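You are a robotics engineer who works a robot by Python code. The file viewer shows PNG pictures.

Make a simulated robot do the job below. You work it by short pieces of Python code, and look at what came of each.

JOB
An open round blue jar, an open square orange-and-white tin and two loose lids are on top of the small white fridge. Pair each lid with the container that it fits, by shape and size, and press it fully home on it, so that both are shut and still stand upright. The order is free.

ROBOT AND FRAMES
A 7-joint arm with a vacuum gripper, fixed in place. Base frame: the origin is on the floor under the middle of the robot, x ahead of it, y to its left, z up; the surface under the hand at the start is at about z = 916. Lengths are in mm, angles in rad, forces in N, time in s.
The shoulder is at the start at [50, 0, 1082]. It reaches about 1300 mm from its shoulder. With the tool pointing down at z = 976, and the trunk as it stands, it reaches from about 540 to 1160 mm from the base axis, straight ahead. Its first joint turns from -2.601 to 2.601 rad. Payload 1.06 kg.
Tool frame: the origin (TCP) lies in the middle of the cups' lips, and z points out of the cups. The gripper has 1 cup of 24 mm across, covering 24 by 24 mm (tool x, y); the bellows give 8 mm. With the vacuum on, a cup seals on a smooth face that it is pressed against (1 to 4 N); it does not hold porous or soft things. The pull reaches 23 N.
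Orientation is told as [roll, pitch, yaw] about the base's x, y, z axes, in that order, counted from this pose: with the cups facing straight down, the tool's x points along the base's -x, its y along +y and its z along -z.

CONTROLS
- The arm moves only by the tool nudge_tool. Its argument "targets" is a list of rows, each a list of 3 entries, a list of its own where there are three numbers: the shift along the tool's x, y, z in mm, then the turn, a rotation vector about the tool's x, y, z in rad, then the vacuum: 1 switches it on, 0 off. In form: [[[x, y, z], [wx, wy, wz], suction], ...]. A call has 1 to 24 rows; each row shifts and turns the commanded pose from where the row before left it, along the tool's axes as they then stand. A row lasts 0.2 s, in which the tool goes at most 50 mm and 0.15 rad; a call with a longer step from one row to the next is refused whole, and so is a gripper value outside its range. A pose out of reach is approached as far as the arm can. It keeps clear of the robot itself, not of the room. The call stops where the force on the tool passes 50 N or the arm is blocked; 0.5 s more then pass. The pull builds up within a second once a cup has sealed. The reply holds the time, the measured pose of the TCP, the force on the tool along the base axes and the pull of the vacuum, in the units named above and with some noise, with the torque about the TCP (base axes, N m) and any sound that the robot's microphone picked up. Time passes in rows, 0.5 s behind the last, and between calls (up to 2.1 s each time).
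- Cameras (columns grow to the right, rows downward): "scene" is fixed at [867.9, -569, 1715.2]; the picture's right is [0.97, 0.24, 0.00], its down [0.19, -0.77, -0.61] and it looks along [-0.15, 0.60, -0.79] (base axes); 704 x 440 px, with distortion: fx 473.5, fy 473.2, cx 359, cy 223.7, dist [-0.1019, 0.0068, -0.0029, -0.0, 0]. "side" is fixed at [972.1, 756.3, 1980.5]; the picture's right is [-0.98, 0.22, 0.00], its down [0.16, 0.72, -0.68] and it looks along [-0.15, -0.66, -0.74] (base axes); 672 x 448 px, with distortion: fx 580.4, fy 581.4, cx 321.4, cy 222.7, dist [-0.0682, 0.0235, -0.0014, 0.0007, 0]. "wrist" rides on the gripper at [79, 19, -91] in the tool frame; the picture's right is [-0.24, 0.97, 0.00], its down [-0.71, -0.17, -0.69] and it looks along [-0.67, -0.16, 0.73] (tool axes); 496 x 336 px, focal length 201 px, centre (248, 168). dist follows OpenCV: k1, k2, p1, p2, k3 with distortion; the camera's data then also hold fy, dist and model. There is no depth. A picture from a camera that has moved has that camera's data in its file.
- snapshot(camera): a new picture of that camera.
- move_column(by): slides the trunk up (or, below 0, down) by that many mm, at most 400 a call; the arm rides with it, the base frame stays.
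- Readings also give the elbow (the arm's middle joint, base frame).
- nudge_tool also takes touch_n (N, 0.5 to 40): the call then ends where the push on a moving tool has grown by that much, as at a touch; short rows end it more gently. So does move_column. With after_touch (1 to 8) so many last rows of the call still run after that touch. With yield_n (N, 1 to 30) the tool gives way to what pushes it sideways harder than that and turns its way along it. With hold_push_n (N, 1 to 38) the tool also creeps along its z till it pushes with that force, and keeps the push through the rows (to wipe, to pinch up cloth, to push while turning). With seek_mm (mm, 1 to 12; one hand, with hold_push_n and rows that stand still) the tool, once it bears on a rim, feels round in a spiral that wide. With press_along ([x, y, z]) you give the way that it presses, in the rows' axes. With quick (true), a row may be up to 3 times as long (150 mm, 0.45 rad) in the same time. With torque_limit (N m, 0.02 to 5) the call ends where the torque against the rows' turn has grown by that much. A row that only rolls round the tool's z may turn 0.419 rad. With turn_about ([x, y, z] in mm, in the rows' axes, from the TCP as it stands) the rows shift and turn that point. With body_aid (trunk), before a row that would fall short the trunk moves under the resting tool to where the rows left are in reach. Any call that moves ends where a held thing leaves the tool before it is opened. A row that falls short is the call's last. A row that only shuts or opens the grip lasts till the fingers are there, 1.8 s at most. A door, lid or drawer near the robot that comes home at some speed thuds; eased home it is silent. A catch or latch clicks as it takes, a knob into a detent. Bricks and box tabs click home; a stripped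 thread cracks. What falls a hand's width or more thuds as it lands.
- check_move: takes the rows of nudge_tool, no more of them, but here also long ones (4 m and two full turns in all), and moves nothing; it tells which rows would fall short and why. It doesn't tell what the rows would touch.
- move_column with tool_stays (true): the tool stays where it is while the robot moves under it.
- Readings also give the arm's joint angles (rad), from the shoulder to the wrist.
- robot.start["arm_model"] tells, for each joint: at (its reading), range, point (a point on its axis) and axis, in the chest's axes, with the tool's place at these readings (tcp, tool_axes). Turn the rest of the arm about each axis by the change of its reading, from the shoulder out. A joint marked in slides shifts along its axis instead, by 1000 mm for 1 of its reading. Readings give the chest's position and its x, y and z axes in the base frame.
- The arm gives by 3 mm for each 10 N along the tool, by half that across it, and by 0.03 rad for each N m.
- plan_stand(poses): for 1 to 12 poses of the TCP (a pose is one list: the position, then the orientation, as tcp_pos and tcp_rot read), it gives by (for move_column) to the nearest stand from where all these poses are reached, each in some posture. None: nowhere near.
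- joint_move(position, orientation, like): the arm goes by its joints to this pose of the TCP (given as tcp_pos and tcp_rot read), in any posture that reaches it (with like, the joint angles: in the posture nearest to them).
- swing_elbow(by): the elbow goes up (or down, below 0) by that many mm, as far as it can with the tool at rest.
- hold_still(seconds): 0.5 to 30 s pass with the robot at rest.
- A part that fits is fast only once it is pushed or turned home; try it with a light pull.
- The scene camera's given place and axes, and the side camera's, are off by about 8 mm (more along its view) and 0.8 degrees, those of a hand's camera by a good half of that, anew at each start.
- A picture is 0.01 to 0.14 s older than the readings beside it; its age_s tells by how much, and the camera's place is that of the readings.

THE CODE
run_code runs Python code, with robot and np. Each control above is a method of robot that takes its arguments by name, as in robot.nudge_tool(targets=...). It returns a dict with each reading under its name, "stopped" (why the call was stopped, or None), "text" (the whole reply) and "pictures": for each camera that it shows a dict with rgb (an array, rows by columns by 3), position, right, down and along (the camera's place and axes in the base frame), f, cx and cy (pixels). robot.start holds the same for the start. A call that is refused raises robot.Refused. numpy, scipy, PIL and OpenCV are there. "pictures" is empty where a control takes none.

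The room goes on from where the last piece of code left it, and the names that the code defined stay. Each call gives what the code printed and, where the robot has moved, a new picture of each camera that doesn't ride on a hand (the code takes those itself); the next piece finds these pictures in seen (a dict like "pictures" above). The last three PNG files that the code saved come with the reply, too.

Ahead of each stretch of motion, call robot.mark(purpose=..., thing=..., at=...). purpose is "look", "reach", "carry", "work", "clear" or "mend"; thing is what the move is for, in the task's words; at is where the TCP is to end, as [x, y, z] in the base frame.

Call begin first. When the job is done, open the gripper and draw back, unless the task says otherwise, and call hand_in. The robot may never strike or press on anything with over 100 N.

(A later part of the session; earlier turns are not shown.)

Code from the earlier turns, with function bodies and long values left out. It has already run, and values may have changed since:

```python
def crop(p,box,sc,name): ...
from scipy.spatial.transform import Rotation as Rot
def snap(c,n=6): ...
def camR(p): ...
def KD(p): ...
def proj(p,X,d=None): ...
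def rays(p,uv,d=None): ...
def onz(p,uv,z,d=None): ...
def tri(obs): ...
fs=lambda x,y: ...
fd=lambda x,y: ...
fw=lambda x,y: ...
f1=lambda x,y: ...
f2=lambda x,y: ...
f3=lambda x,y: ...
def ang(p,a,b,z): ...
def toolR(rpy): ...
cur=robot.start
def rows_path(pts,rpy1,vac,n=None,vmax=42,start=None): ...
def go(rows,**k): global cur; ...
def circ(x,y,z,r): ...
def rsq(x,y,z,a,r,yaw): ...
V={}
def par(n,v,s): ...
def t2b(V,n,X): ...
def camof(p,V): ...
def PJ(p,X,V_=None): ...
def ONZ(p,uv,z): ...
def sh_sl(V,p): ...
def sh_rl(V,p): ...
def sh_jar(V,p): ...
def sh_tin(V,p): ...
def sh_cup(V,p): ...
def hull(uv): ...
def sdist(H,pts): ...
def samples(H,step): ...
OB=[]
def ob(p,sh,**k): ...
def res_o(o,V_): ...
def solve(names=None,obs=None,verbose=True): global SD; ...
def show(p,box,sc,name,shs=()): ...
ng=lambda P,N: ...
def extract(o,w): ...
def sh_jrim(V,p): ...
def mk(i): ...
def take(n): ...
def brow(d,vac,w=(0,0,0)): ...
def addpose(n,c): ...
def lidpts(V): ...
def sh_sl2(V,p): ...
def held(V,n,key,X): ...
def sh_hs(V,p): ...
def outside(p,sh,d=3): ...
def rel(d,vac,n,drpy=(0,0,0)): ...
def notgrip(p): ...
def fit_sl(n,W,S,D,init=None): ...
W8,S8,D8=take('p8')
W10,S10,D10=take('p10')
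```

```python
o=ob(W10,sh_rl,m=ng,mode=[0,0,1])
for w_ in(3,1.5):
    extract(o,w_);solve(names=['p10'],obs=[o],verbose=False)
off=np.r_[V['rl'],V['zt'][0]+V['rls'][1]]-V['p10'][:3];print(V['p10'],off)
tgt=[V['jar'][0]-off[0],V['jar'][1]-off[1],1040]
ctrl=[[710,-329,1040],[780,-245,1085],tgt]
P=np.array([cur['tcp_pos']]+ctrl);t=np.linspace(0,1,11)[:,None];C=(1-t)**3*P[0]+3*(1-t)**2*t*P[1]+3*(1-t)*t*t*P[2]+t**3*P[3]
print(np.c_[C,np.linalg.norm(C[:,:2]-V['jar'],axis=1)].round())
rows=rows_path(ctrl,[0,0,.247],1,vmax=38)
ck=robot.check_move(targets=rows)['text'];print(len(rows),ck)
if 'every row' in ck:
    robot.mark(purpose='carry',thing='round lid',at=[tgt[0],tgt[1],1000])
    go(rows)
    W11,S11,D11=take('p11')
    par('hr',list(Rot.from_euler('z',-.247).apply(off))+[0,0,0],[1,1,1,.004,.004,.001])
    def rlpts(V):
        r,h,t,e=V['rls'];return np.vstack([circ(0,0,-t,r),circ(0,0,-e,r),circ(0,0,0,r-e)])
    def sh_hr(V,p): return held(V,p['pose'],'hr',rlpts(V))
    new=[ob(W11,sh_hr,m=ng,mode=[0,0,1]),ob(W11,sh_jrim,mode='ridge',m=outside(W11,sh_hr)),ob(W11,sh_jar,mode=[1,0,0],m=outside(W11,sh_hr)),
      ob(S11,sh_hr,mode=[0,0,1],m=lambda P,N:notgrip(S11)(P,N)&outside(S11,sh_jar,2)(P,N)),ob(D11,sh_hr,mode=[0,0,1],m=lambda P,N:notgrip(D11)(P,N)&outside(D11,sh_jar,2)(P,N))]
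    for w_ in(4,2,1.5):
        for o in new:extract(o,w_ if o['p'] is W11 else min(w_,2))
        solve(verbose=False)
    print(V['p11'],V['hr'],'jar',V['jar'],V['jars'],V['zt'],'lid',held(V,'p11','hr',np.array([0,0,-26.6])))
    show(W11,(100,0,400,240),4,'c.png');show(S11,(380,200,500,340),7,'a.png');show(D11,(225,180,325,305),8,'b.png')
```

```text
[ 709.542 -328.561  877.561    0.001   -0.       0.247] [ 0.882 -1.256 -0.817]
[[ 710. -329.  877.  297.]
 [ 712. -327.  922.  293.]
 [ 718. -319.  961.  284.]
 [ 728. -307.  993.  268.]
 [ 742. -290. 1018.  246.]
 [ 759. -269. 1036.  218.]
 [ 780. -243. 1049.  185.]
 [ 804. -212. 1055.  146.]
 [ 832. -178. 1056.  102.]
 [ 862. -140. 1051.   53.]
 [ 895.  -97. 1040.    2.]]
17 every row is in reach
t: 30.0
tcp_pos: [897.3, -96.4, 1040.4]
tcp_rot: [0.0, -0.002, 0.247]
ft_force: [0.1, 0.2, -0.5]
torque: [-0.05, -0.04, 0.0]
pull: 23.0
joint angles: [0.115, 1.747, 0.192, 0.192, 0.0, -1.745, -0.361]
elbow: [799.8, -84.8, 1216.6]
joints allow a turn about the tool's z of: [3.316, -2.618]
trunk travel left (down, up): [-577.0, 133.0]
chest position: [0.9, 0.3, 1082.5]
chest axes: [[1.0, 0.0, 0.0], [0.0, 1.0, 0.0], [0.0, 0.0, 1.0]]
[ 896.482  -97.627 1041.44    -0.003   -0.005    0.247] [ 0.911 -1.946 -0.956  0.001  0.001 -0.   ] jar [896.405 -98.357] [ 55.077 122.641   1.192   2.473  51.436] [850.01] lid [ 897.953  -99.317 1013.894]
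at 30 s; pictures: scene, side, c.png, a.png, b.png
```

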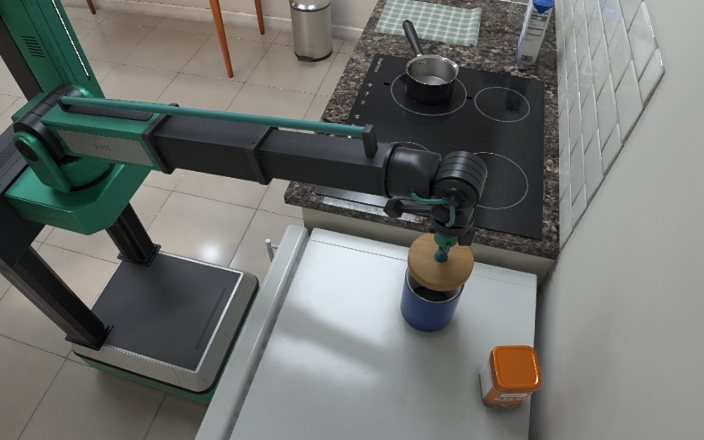

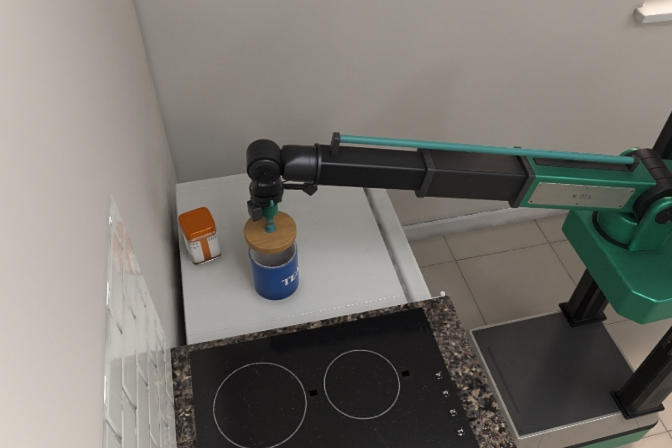

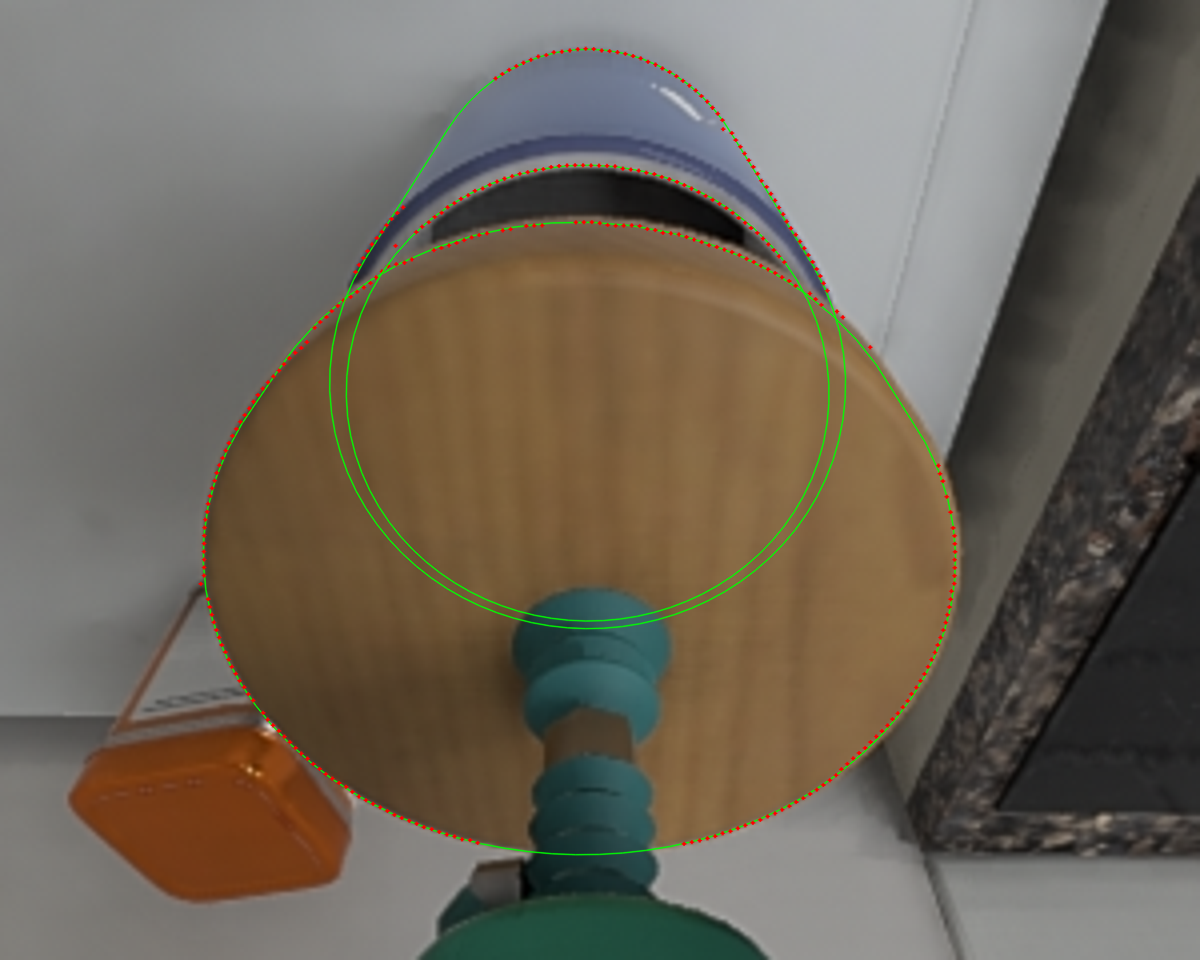

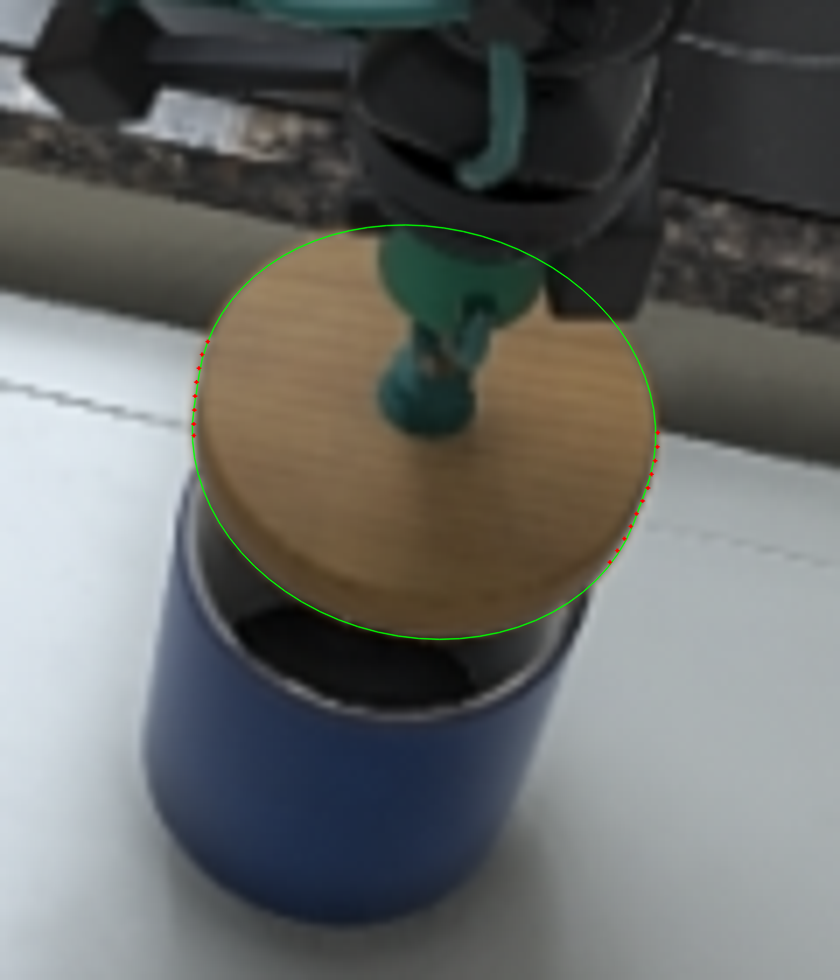

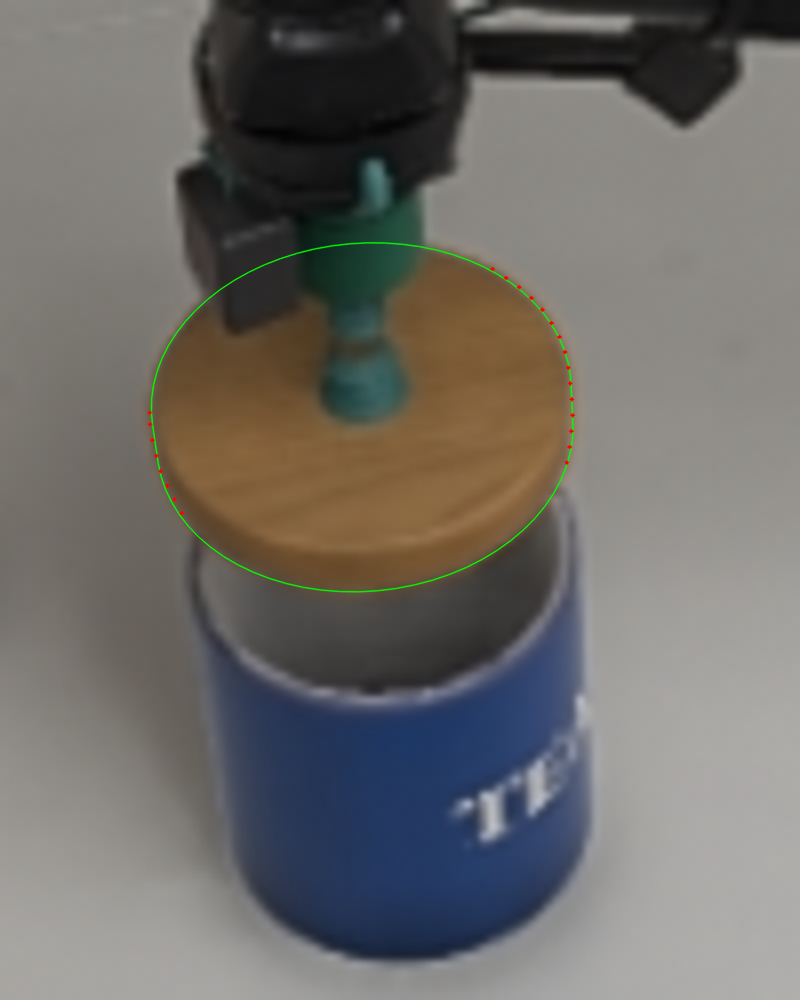

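```python
OB[:]=[o for o in OB if not any(o is q for q in new)]
par('jin',[50.3,53.3],[1.5,1.5])
def sh_jin(V,p): return circ(*V['jar'],V['zt'][0]+V['jars'][1],V['jin'][0])
def sh_jwb(V,p): return circ(*V['jar'],V['zt'][0]+V['jars'][1],V['jin'][1])
def robs(W,S,D,sh):
    return [ob(W,sh,m=lambda P,N:ng(P,N)&(N[:,1]>-.3),mode=[0,0,1]),ob(W,sh,m=lambda P,N:(N[:,1]<-.3),mode=[-.7,0,.7],thr=4,w=.5),ob(W,sh_jar,mode=[1,0,0],m=outside(W,sh)),
      ob(S,sh,mode=[0,0,1],m=lambda P,N:notgrip(S)(P,N)&outside(S,sh_jar,2)(P,N)),ob(D,sh,mode=[-.7,0,.7],thr=4,m=notgrip(D)),
      ob(S,sh_cup,m=lambda P,N:N[:,1]>-.1,step=1,mode=[1,0,0],w=.7)]
new=robs(W11,S11,D11,sh_hr)+[ob(W11,sh_jin,mode='up',m=lambda P,N:outside(W11,sh_hr)(P,N)&(P[:,0]>210)&(P[:,0]<284)),ob(W11,sh_jwb,mode=[-1,0,0],m=outside(W11,sh_hr))]
for w_ in(2,1.5):
    for o in new:extract(o,w_)
    solve(verbose=False)
L=held(V,'p11','hr',np.array([0,0,-26.6]))
print(V['p11'],V['hr'],'jar',V['jar'],V['jars'],V['jin'],V['rls'],V['zt'],'lid',L)
d=np.r_[V['jar'],V['zt'][0]+V['jars'][1]+6]-L;print(d)
if np.linalg.norm(d[:2])<3.5:
    go(rel(d,1,3,[0.001,.002,0]))
    W12,S12,D12=take('p12')
    new=robs(W12,S12,D12,sh_hr)+[ob(W12,sh_jwb,mode=[-1,0,0],m=outside(W12,sh_hr))]
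    for w_ in(3,1.5):
        for o in new:extract(o,w_ if o['p'] is W12 else min(w_,2))
        solve(names=['p12'],obs=new,verbose=False)
    print(V['p12'],'jar',V['jar'],'lid',held(V,'p12','hr',np.array([0,0,-26.6])))
    show(W12,(100,0,400,240),4,'c.png');show(S12,(380,200,500,340),7,'a.png');show(D12,(225,180,325,305),8,'b.png')
```

```text
[ 897.061  -97.659 1041.406   -0.002   -0.003    0.247] [ 0.224 -1.682 -0.887 -0.003 -0.005 -0.   ] jar [896.251 -98.351] [ 54.911 122.616   1.305   2.264  51.607] [50.344 52.801] [56.899 27.119 17.047  1.567] [849.963] lid [ 897.918  -99.314 1013.924]
[ -1.667   0.962 -35.345]
t: 30.9
tcp_pos: [895.0, -96.8, 1005.8]
tcp_rot: [0.0, 0.0, 0.247]
ft_force: [-0.3, -0.4, -0.5]
torque: [-0.02, -0.01, -0.02]
pull: 22.7
joint angles: [0.113, 1.707, 0.188, 0.188, 0.0, -1.703, -0.36]
elbow: [794.5, -84.0, 1185.9]
joints allow a turn about the tool's z of: [3.316, -2.618]
trunk travel left (down, up): [-577.0, 133.0]
chest position: [1.0, 0.4, 1082.5]
chest axes: [[1.0, 0.0, -0.0001], [0.0, 1.0, -0.0001], [0.0001, 0.0001, 1.0]]
[ 895.683  -96.84  1005.886   -0.002   -0.001    0.247] jar [896.251 -98.351] lid [896.497 -98.513 978.403]
at 31 s; pictures: scene, side, c.png, a.png, b.png
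```

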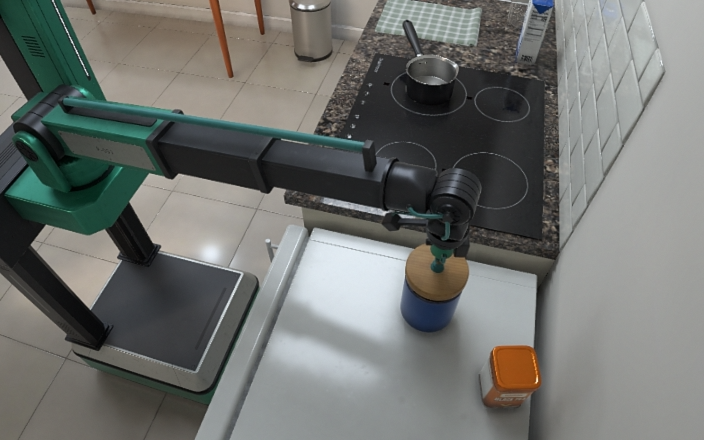

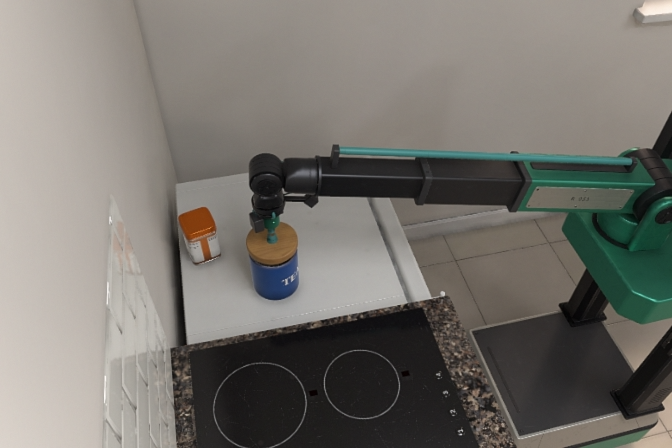

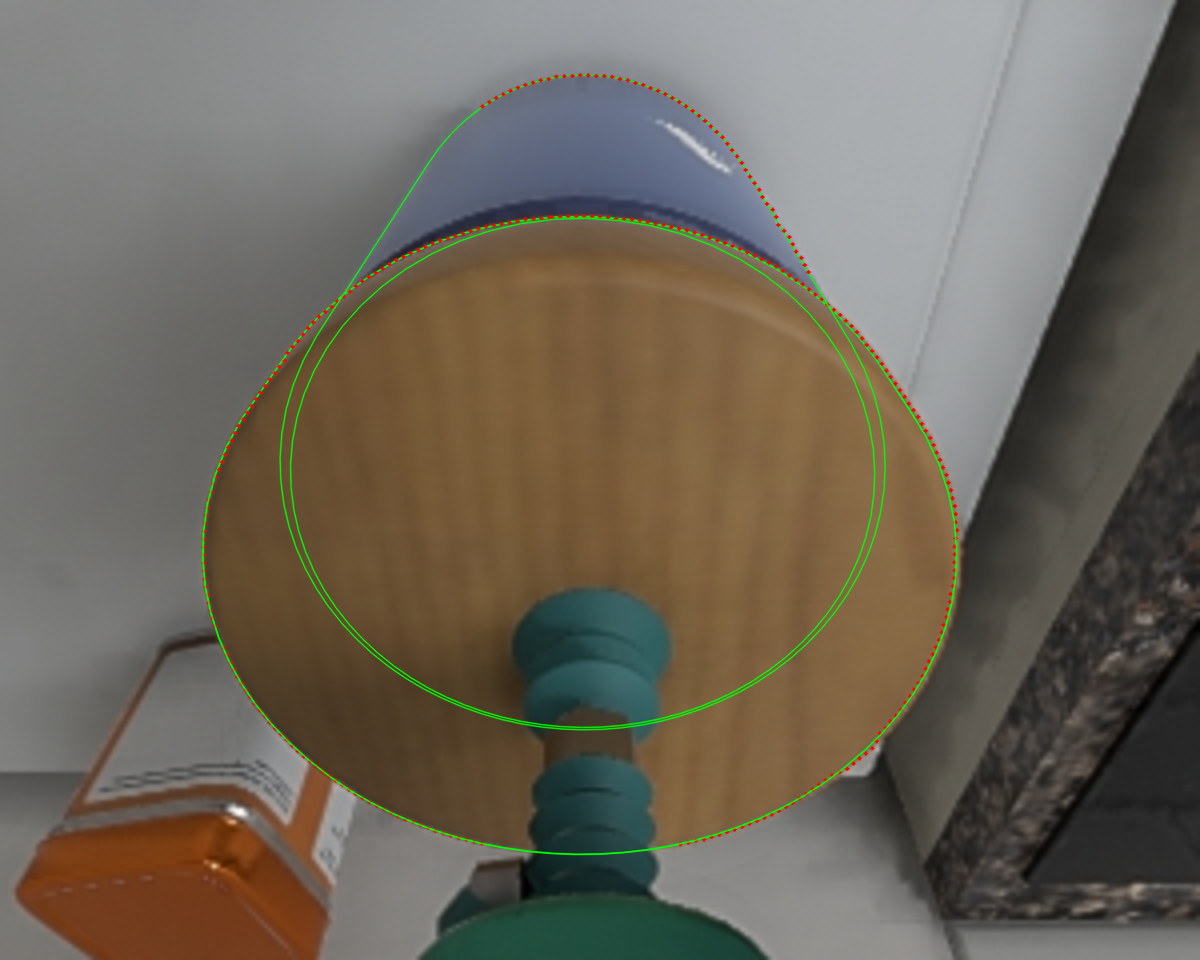

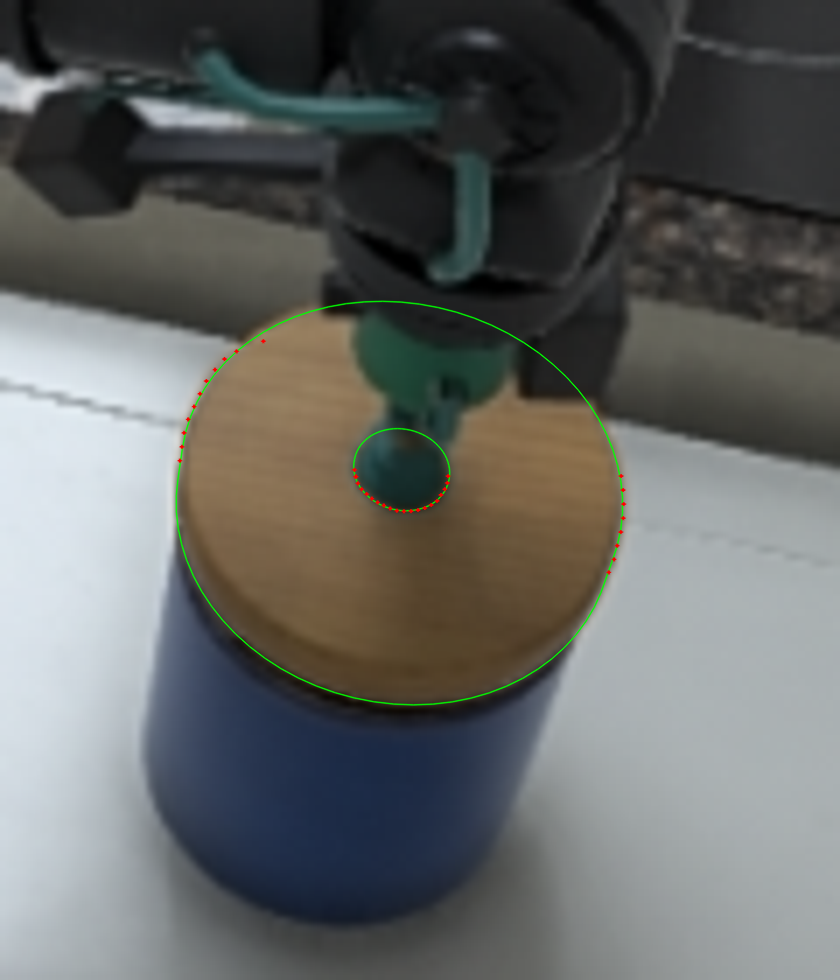

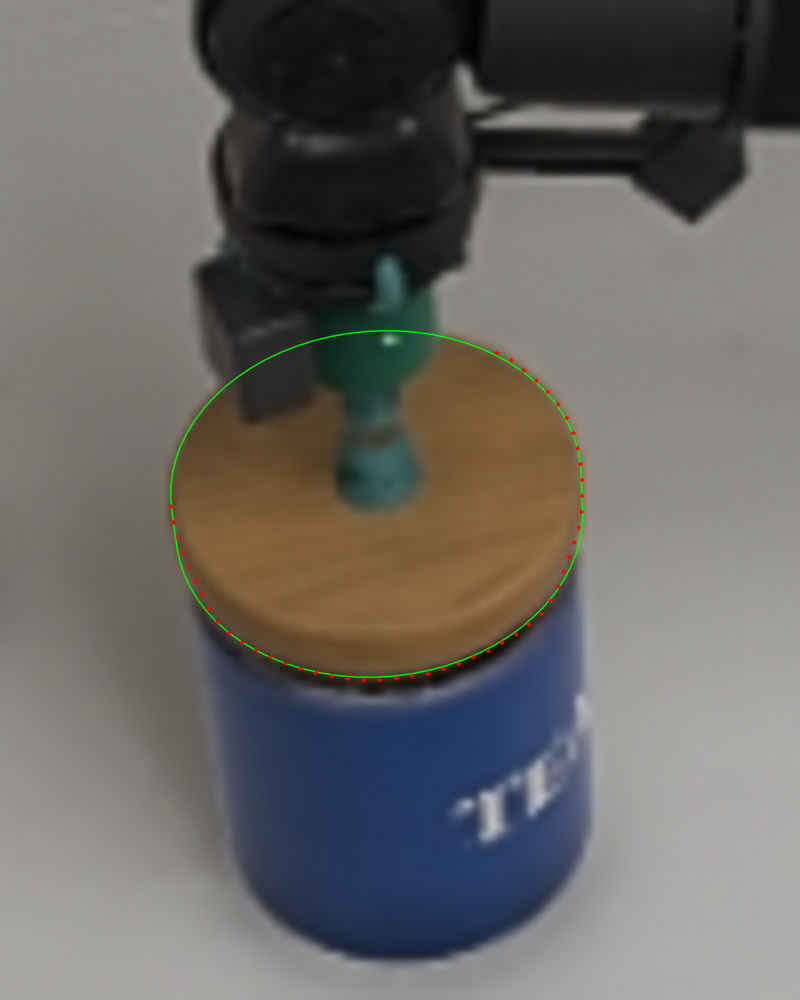

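```python
robot.mark(purpose='work',thing='round lid onto the jar',at=[895.5,-96.7,990])
go([brow([-.1,.1,-3],1)]+[brow([0,0,-2],1)]*10,touch_n=6)
def fit_rl(n,W,S,D,init):
    key='L'+n
    par(key,list(init)+[0,0,0],[4,4,4,.1,.1,.001])
    def sh_free(V,p): return Rot.from_euler('xyz',V[key][3:]).apply(rlpts(V))+V[key][:3]
    new=robs(W,S,D,sh_free);OB.pop();new.pop()
    for w_ in(5,3,1.5):
        for o in new:extract(o,w_ if o['p'] is W else min(w_,2))
        solve(names=[key,n],obs=new,verbose=w_==1.5)
    print('gap under flange',V[key][2]-V['rls'][2]-V['zt'][0]-V['jars'][1])
    show(W,(100,0,400,260),4,'c.png');OB[:]=[o for o in OB if not any(o is q for q in new)]
    show(S,(380,200,500,340),7,'a.png');show(D,(225,180,325,305),8,'b.png')
W13,S13,D13=take('p13');fit_rl('p13',W13,S13,D13,[*V['jar'],cur['tcp_pos'][2]])
```

```text
t: 33.4
tcp_pos: [894.6, -95.7, 991.4]
tcp_rot: [0.0, 0.0, 0.247]
ft_force: [-0.3, -0.1, 0.1]
torque: [0.02, 0.04, 0.03]
pull: 22.7
joint angles: [0.113, 1.689, 0.188, 0.188, 0.0, -1.688, -0.36]
elbow: [794.8, -84.9, 1172.0]
joints allow a turn about the tool's z of: [3.316, -2.618]
trunk travel left (down, up): [-577.0, 133.0]
chest position: [0.8, 0.3, 1082.4]
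chest axes: [[1.0, 0.0, 0.0001], [0.0, 1.0, 0.0], [-0.0001, 0.0, 1.0]]
stopped in row 10: the force on the tool changed by as much as was asked; the commanded pose now lies on the row's line, as far along as the tool got
Lp13 [896.264 -97.74  991.055  -0.005   0.001  -0.   ] +- [0.135 0.184 0.302 0.003 0.004 0.001]
p13 [895.694 -96.477 991.326  -0.001  -0.      0.247] +- [0.14  0.183 0.327 0.001 0.001 0.002]
[('wristp13', 'sh_free', 126, 0.1), ('wristp13', 'sh_free', 123, 0.1), ('wristp13', 'sh_jar', 53, 0.09), ('scenep13', 'sh_free', 16, 0.11), ('sidep13', 'sh_free', 49, 0.09)]
gap under flange 1.4299858962917398
at 33 s; pictures: scene, side, c.png, a.png, b.png
```

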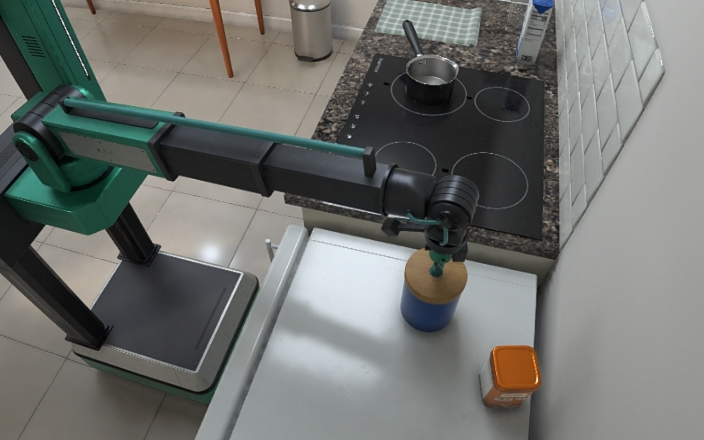

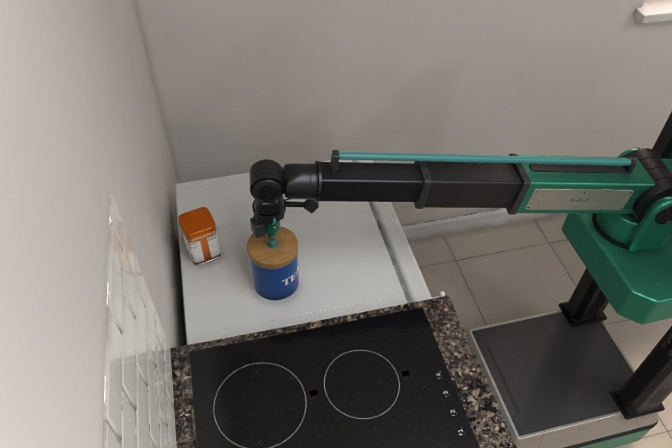

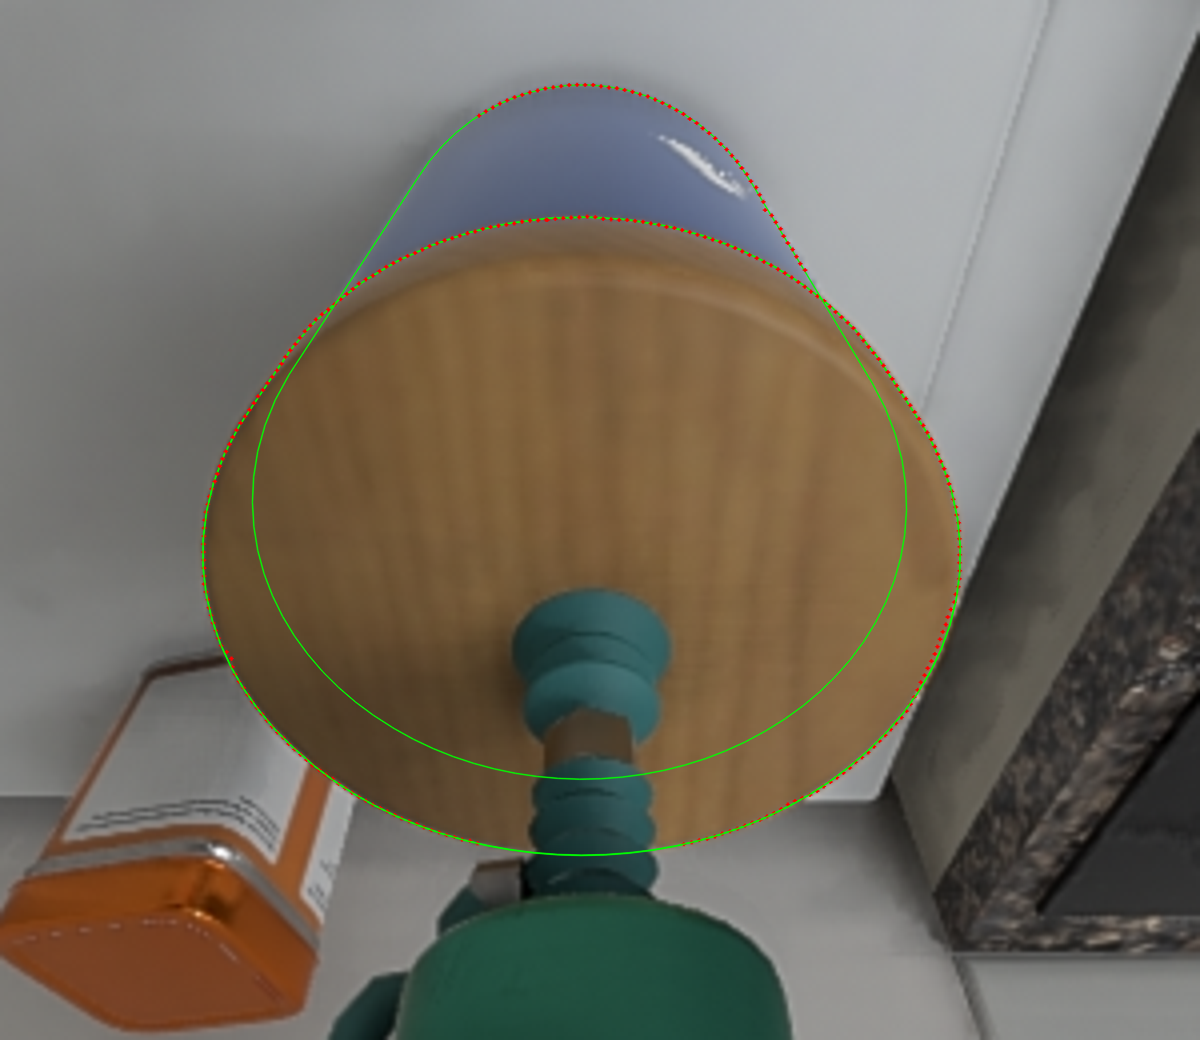

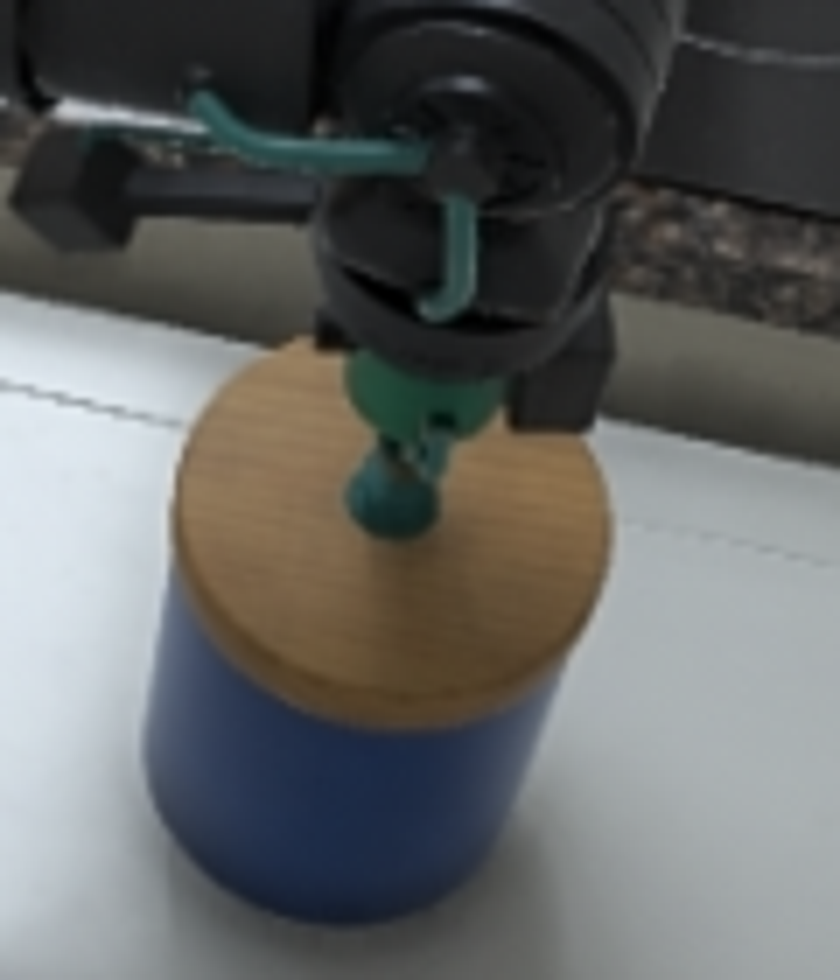

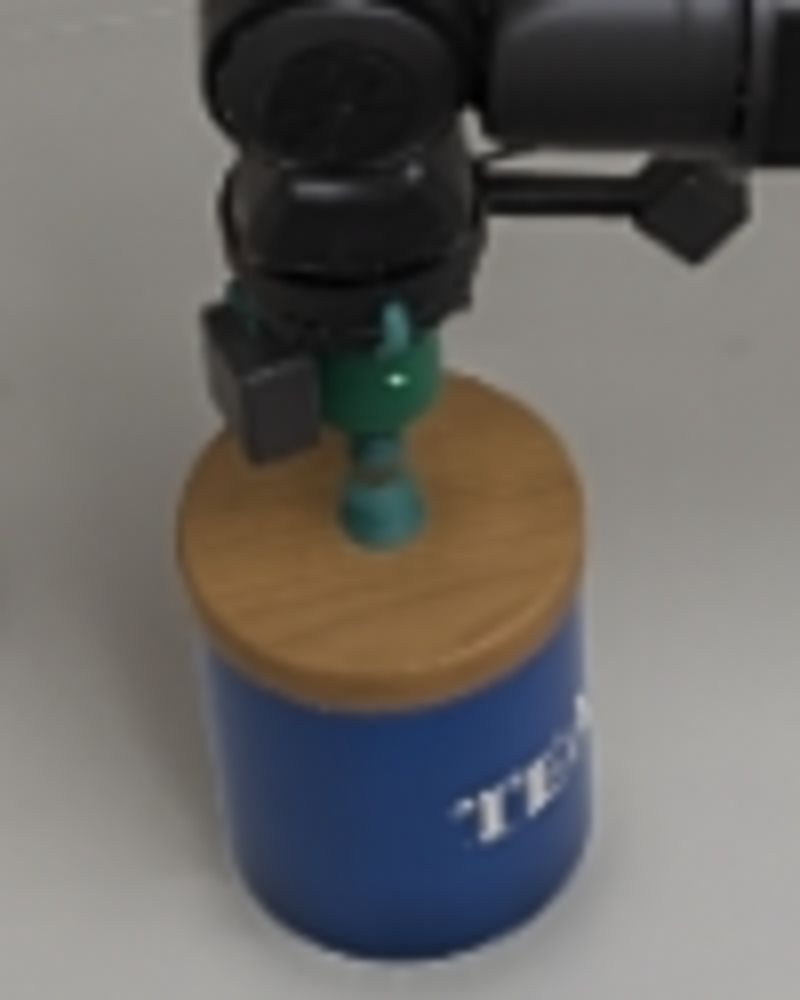

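```python
robot.mark(purpose='work',thing='round lid, press home on the jar',at=[895.5,-96.7,980])
go([brow([0,0,0],1)]*8,hold_push_n=30)
W14,S14,D14=take('p14');fit_rl('p14',W14,S14,D14,[*V['jar'],989])
```

```text
t: 35.2
tcp_pos: [894.6, -96.6, 981.2]
tcp_rot: [-0.002, -0.005, 0.246]
ft_force: [5.7, -2.7, 27.0]
mean force: [3.12, -1.73, 17.87]
torque: [0.03, 0.13, -0.02]
pull: 23.2
joint angles: [0.113, 1.676, 0.188, 0.188, 0.0, -1.672, -0.36]
elbow: [796.5, -83.4, 1161.5]
joints allow a turn about the tool's z of: [3.316, -2.618]
trunk travel left (down, up): [-577.0, 133.0]
chest position: [-2.4, 0.6, 1082.0]
chest axes: [[1.0, -0.0002, 0.0019], [0.0002, 1.0, -0.0001], [-0.0019, 0.0001, 1.0]]
heard: snap
Lp14 [896.244 -98.328 989.772  -0.009  -0.004  -0.   ] +- [0.142 0.192 0.319 0.003 0.004 0.001]
p14 [895.659 -97.03  981.519  -0.002  -0.004   0.246] +- [0.137 0.176 0.335 0.001 0.001 0.002]
[('wristp14', 'sh_free', 125, 0.2), ('wristp14', 'sh_free', 129, 0.2), ('wristp14', 'sh_jar', 59, 0.1), ('scenep14', 'sh_free', 14, 0.1), ('sidep14', 'sh_free', 47, 0.1)]
gap under flange 0.14706299893551034
at 35 s; pictures: scene, side, c.png, a.png, b.png
```

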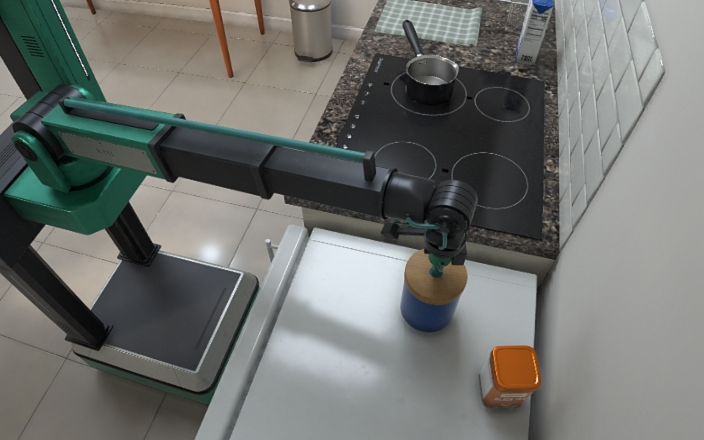

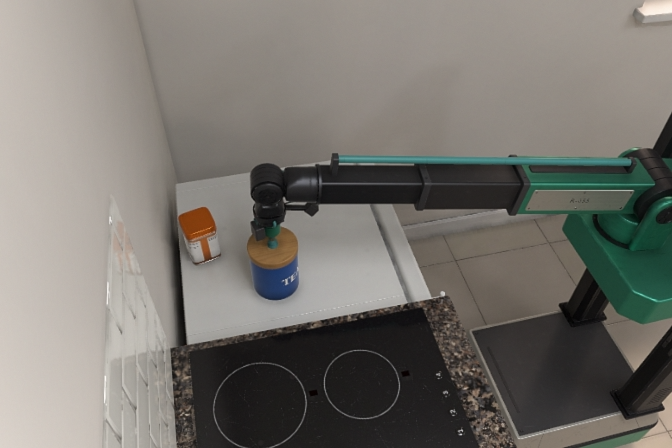

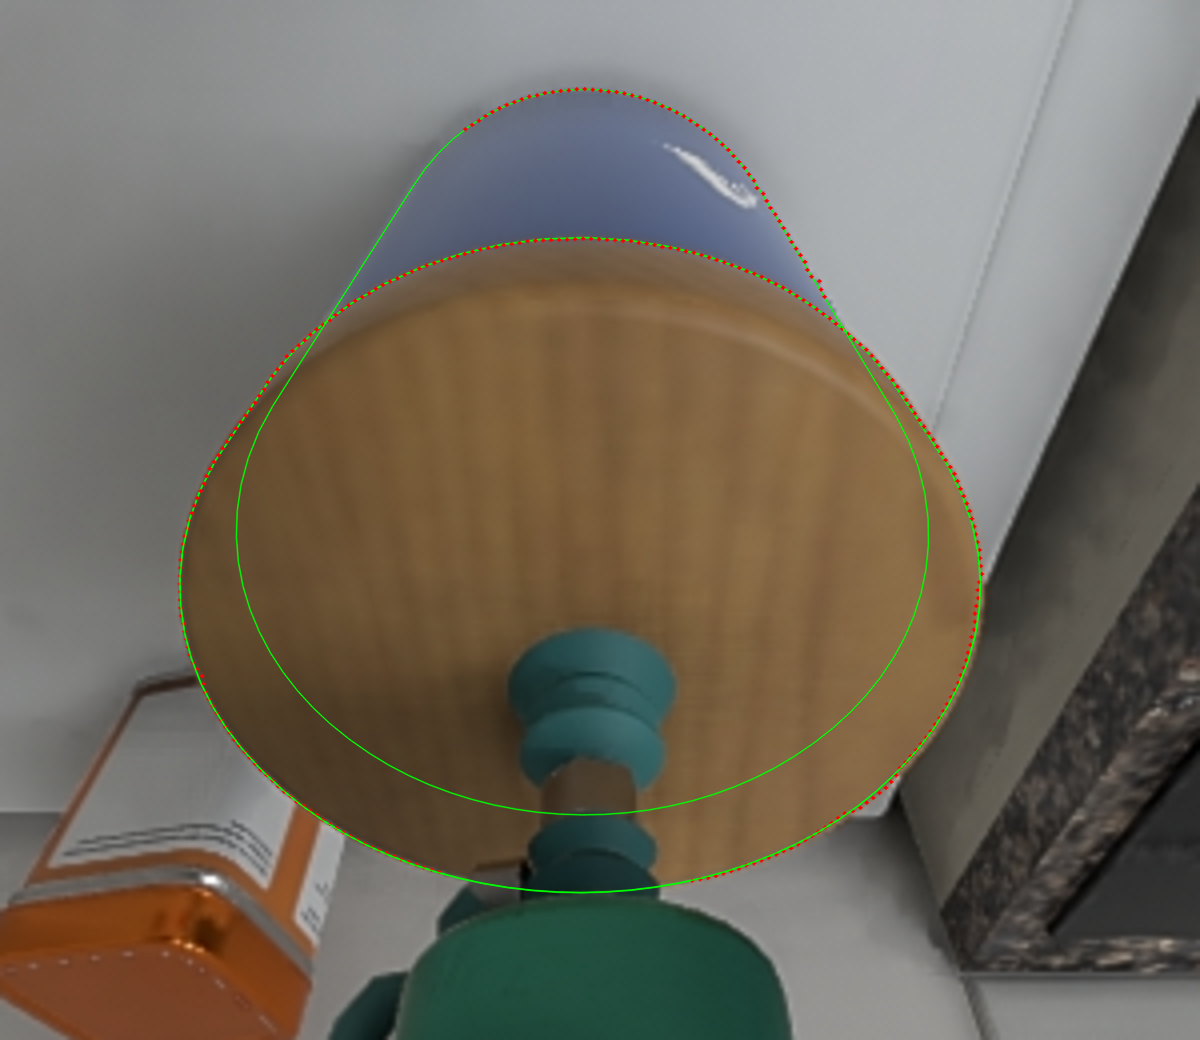

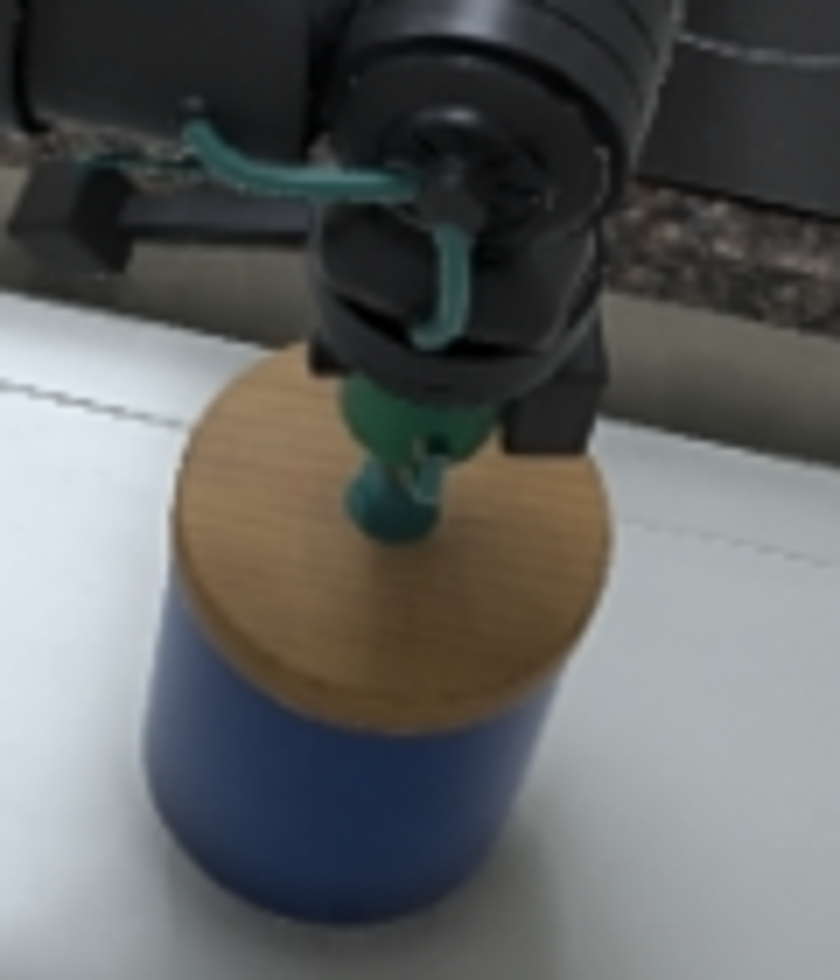

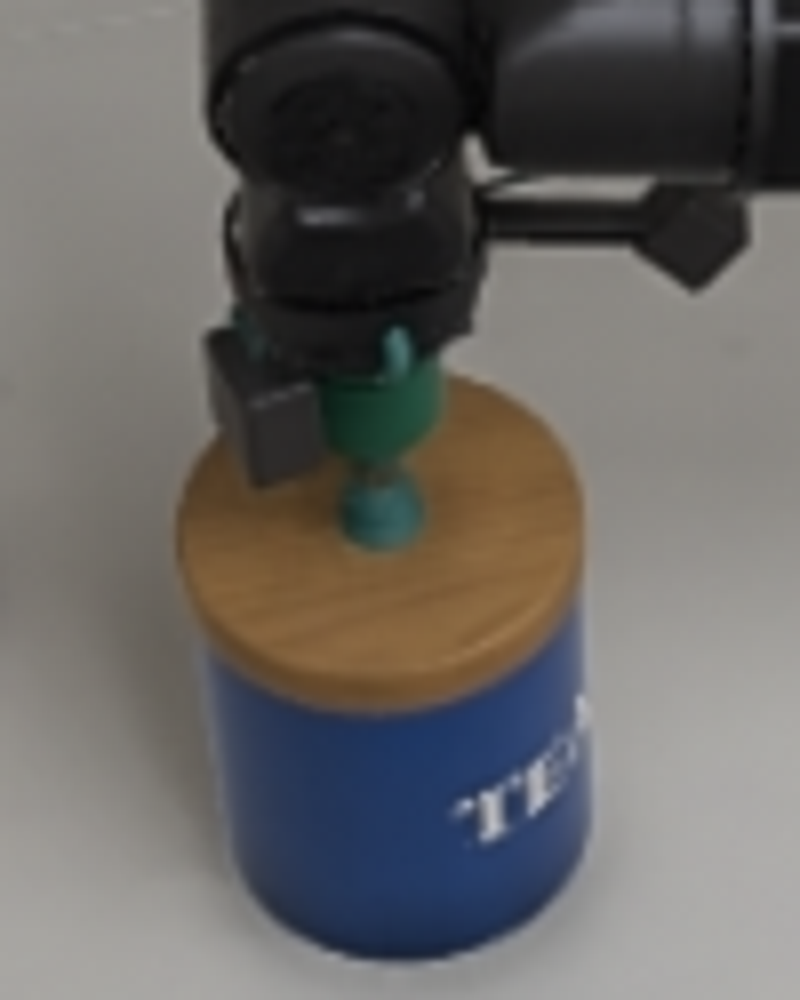

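```python
robot.mark(purpose='work',thing='round lid, light pull to check',at=[895.5,-96.7,983])
go([brow([0,0,d],1) for d in(4,5,4,2,1)]+[brow([0,0,0],1)]*3)
W15,S15,D15=take('p15');fit_rl('p15',W15,S15,D15,[*V['jar'],989.8])
```

```text
t: 36.9
tcp_pos: [895.8, -95.6, 983.9]
tcp_rot: [0.0, -0.001, 0.247]
ft_force: [0.6, -1.2, -4.9]
mean force: [0.08, -0.73, -5.2]
torque: [0.03, 0.02, 0.0]
pull: 23.2
joint angles: [0.113, 1.681, 0.187, 0.187, 0.0, -1.679, -0.36]
elbow: [796.7, -83.5, 1163.7]
joints allow a turn about the tool's z of: [3.316, -2.618]
trunk travel left (down, up): [-578.0, 132.0]
chest position: [-0.0, 0.2, 1081.6]
chest axes: [[1.0, 0.0001, -0.0003], [-0.0001, 1.0, 0.0], [0.0003, 0.0, 1.0]]
Lp15 [896.327 -97.792 989.863  -0.012  -0.002  -0.   ] +- [0.143 0.202 0.33  0.003 0.004 0.001]
p15 [895.759 -96.586 983.36   -0.003   0.      0.247] +- [0.14  0.191 0.352 0.002 0.001 0.002]
[('wristp15', 'sh_free', 126, 0.2), ('wristp15', 'sh_free', 128, 0.11), ('wristp15', 'sh_jar', 55, 0.09), ('scenep15', 'sh_free', 15, 0.19), ('sidep15', 'sh_free', 48, 0.2)]
gap under flange 0.237874072354046
at 37 s; pictures: scene, side, c.png, a.png, b.png
```

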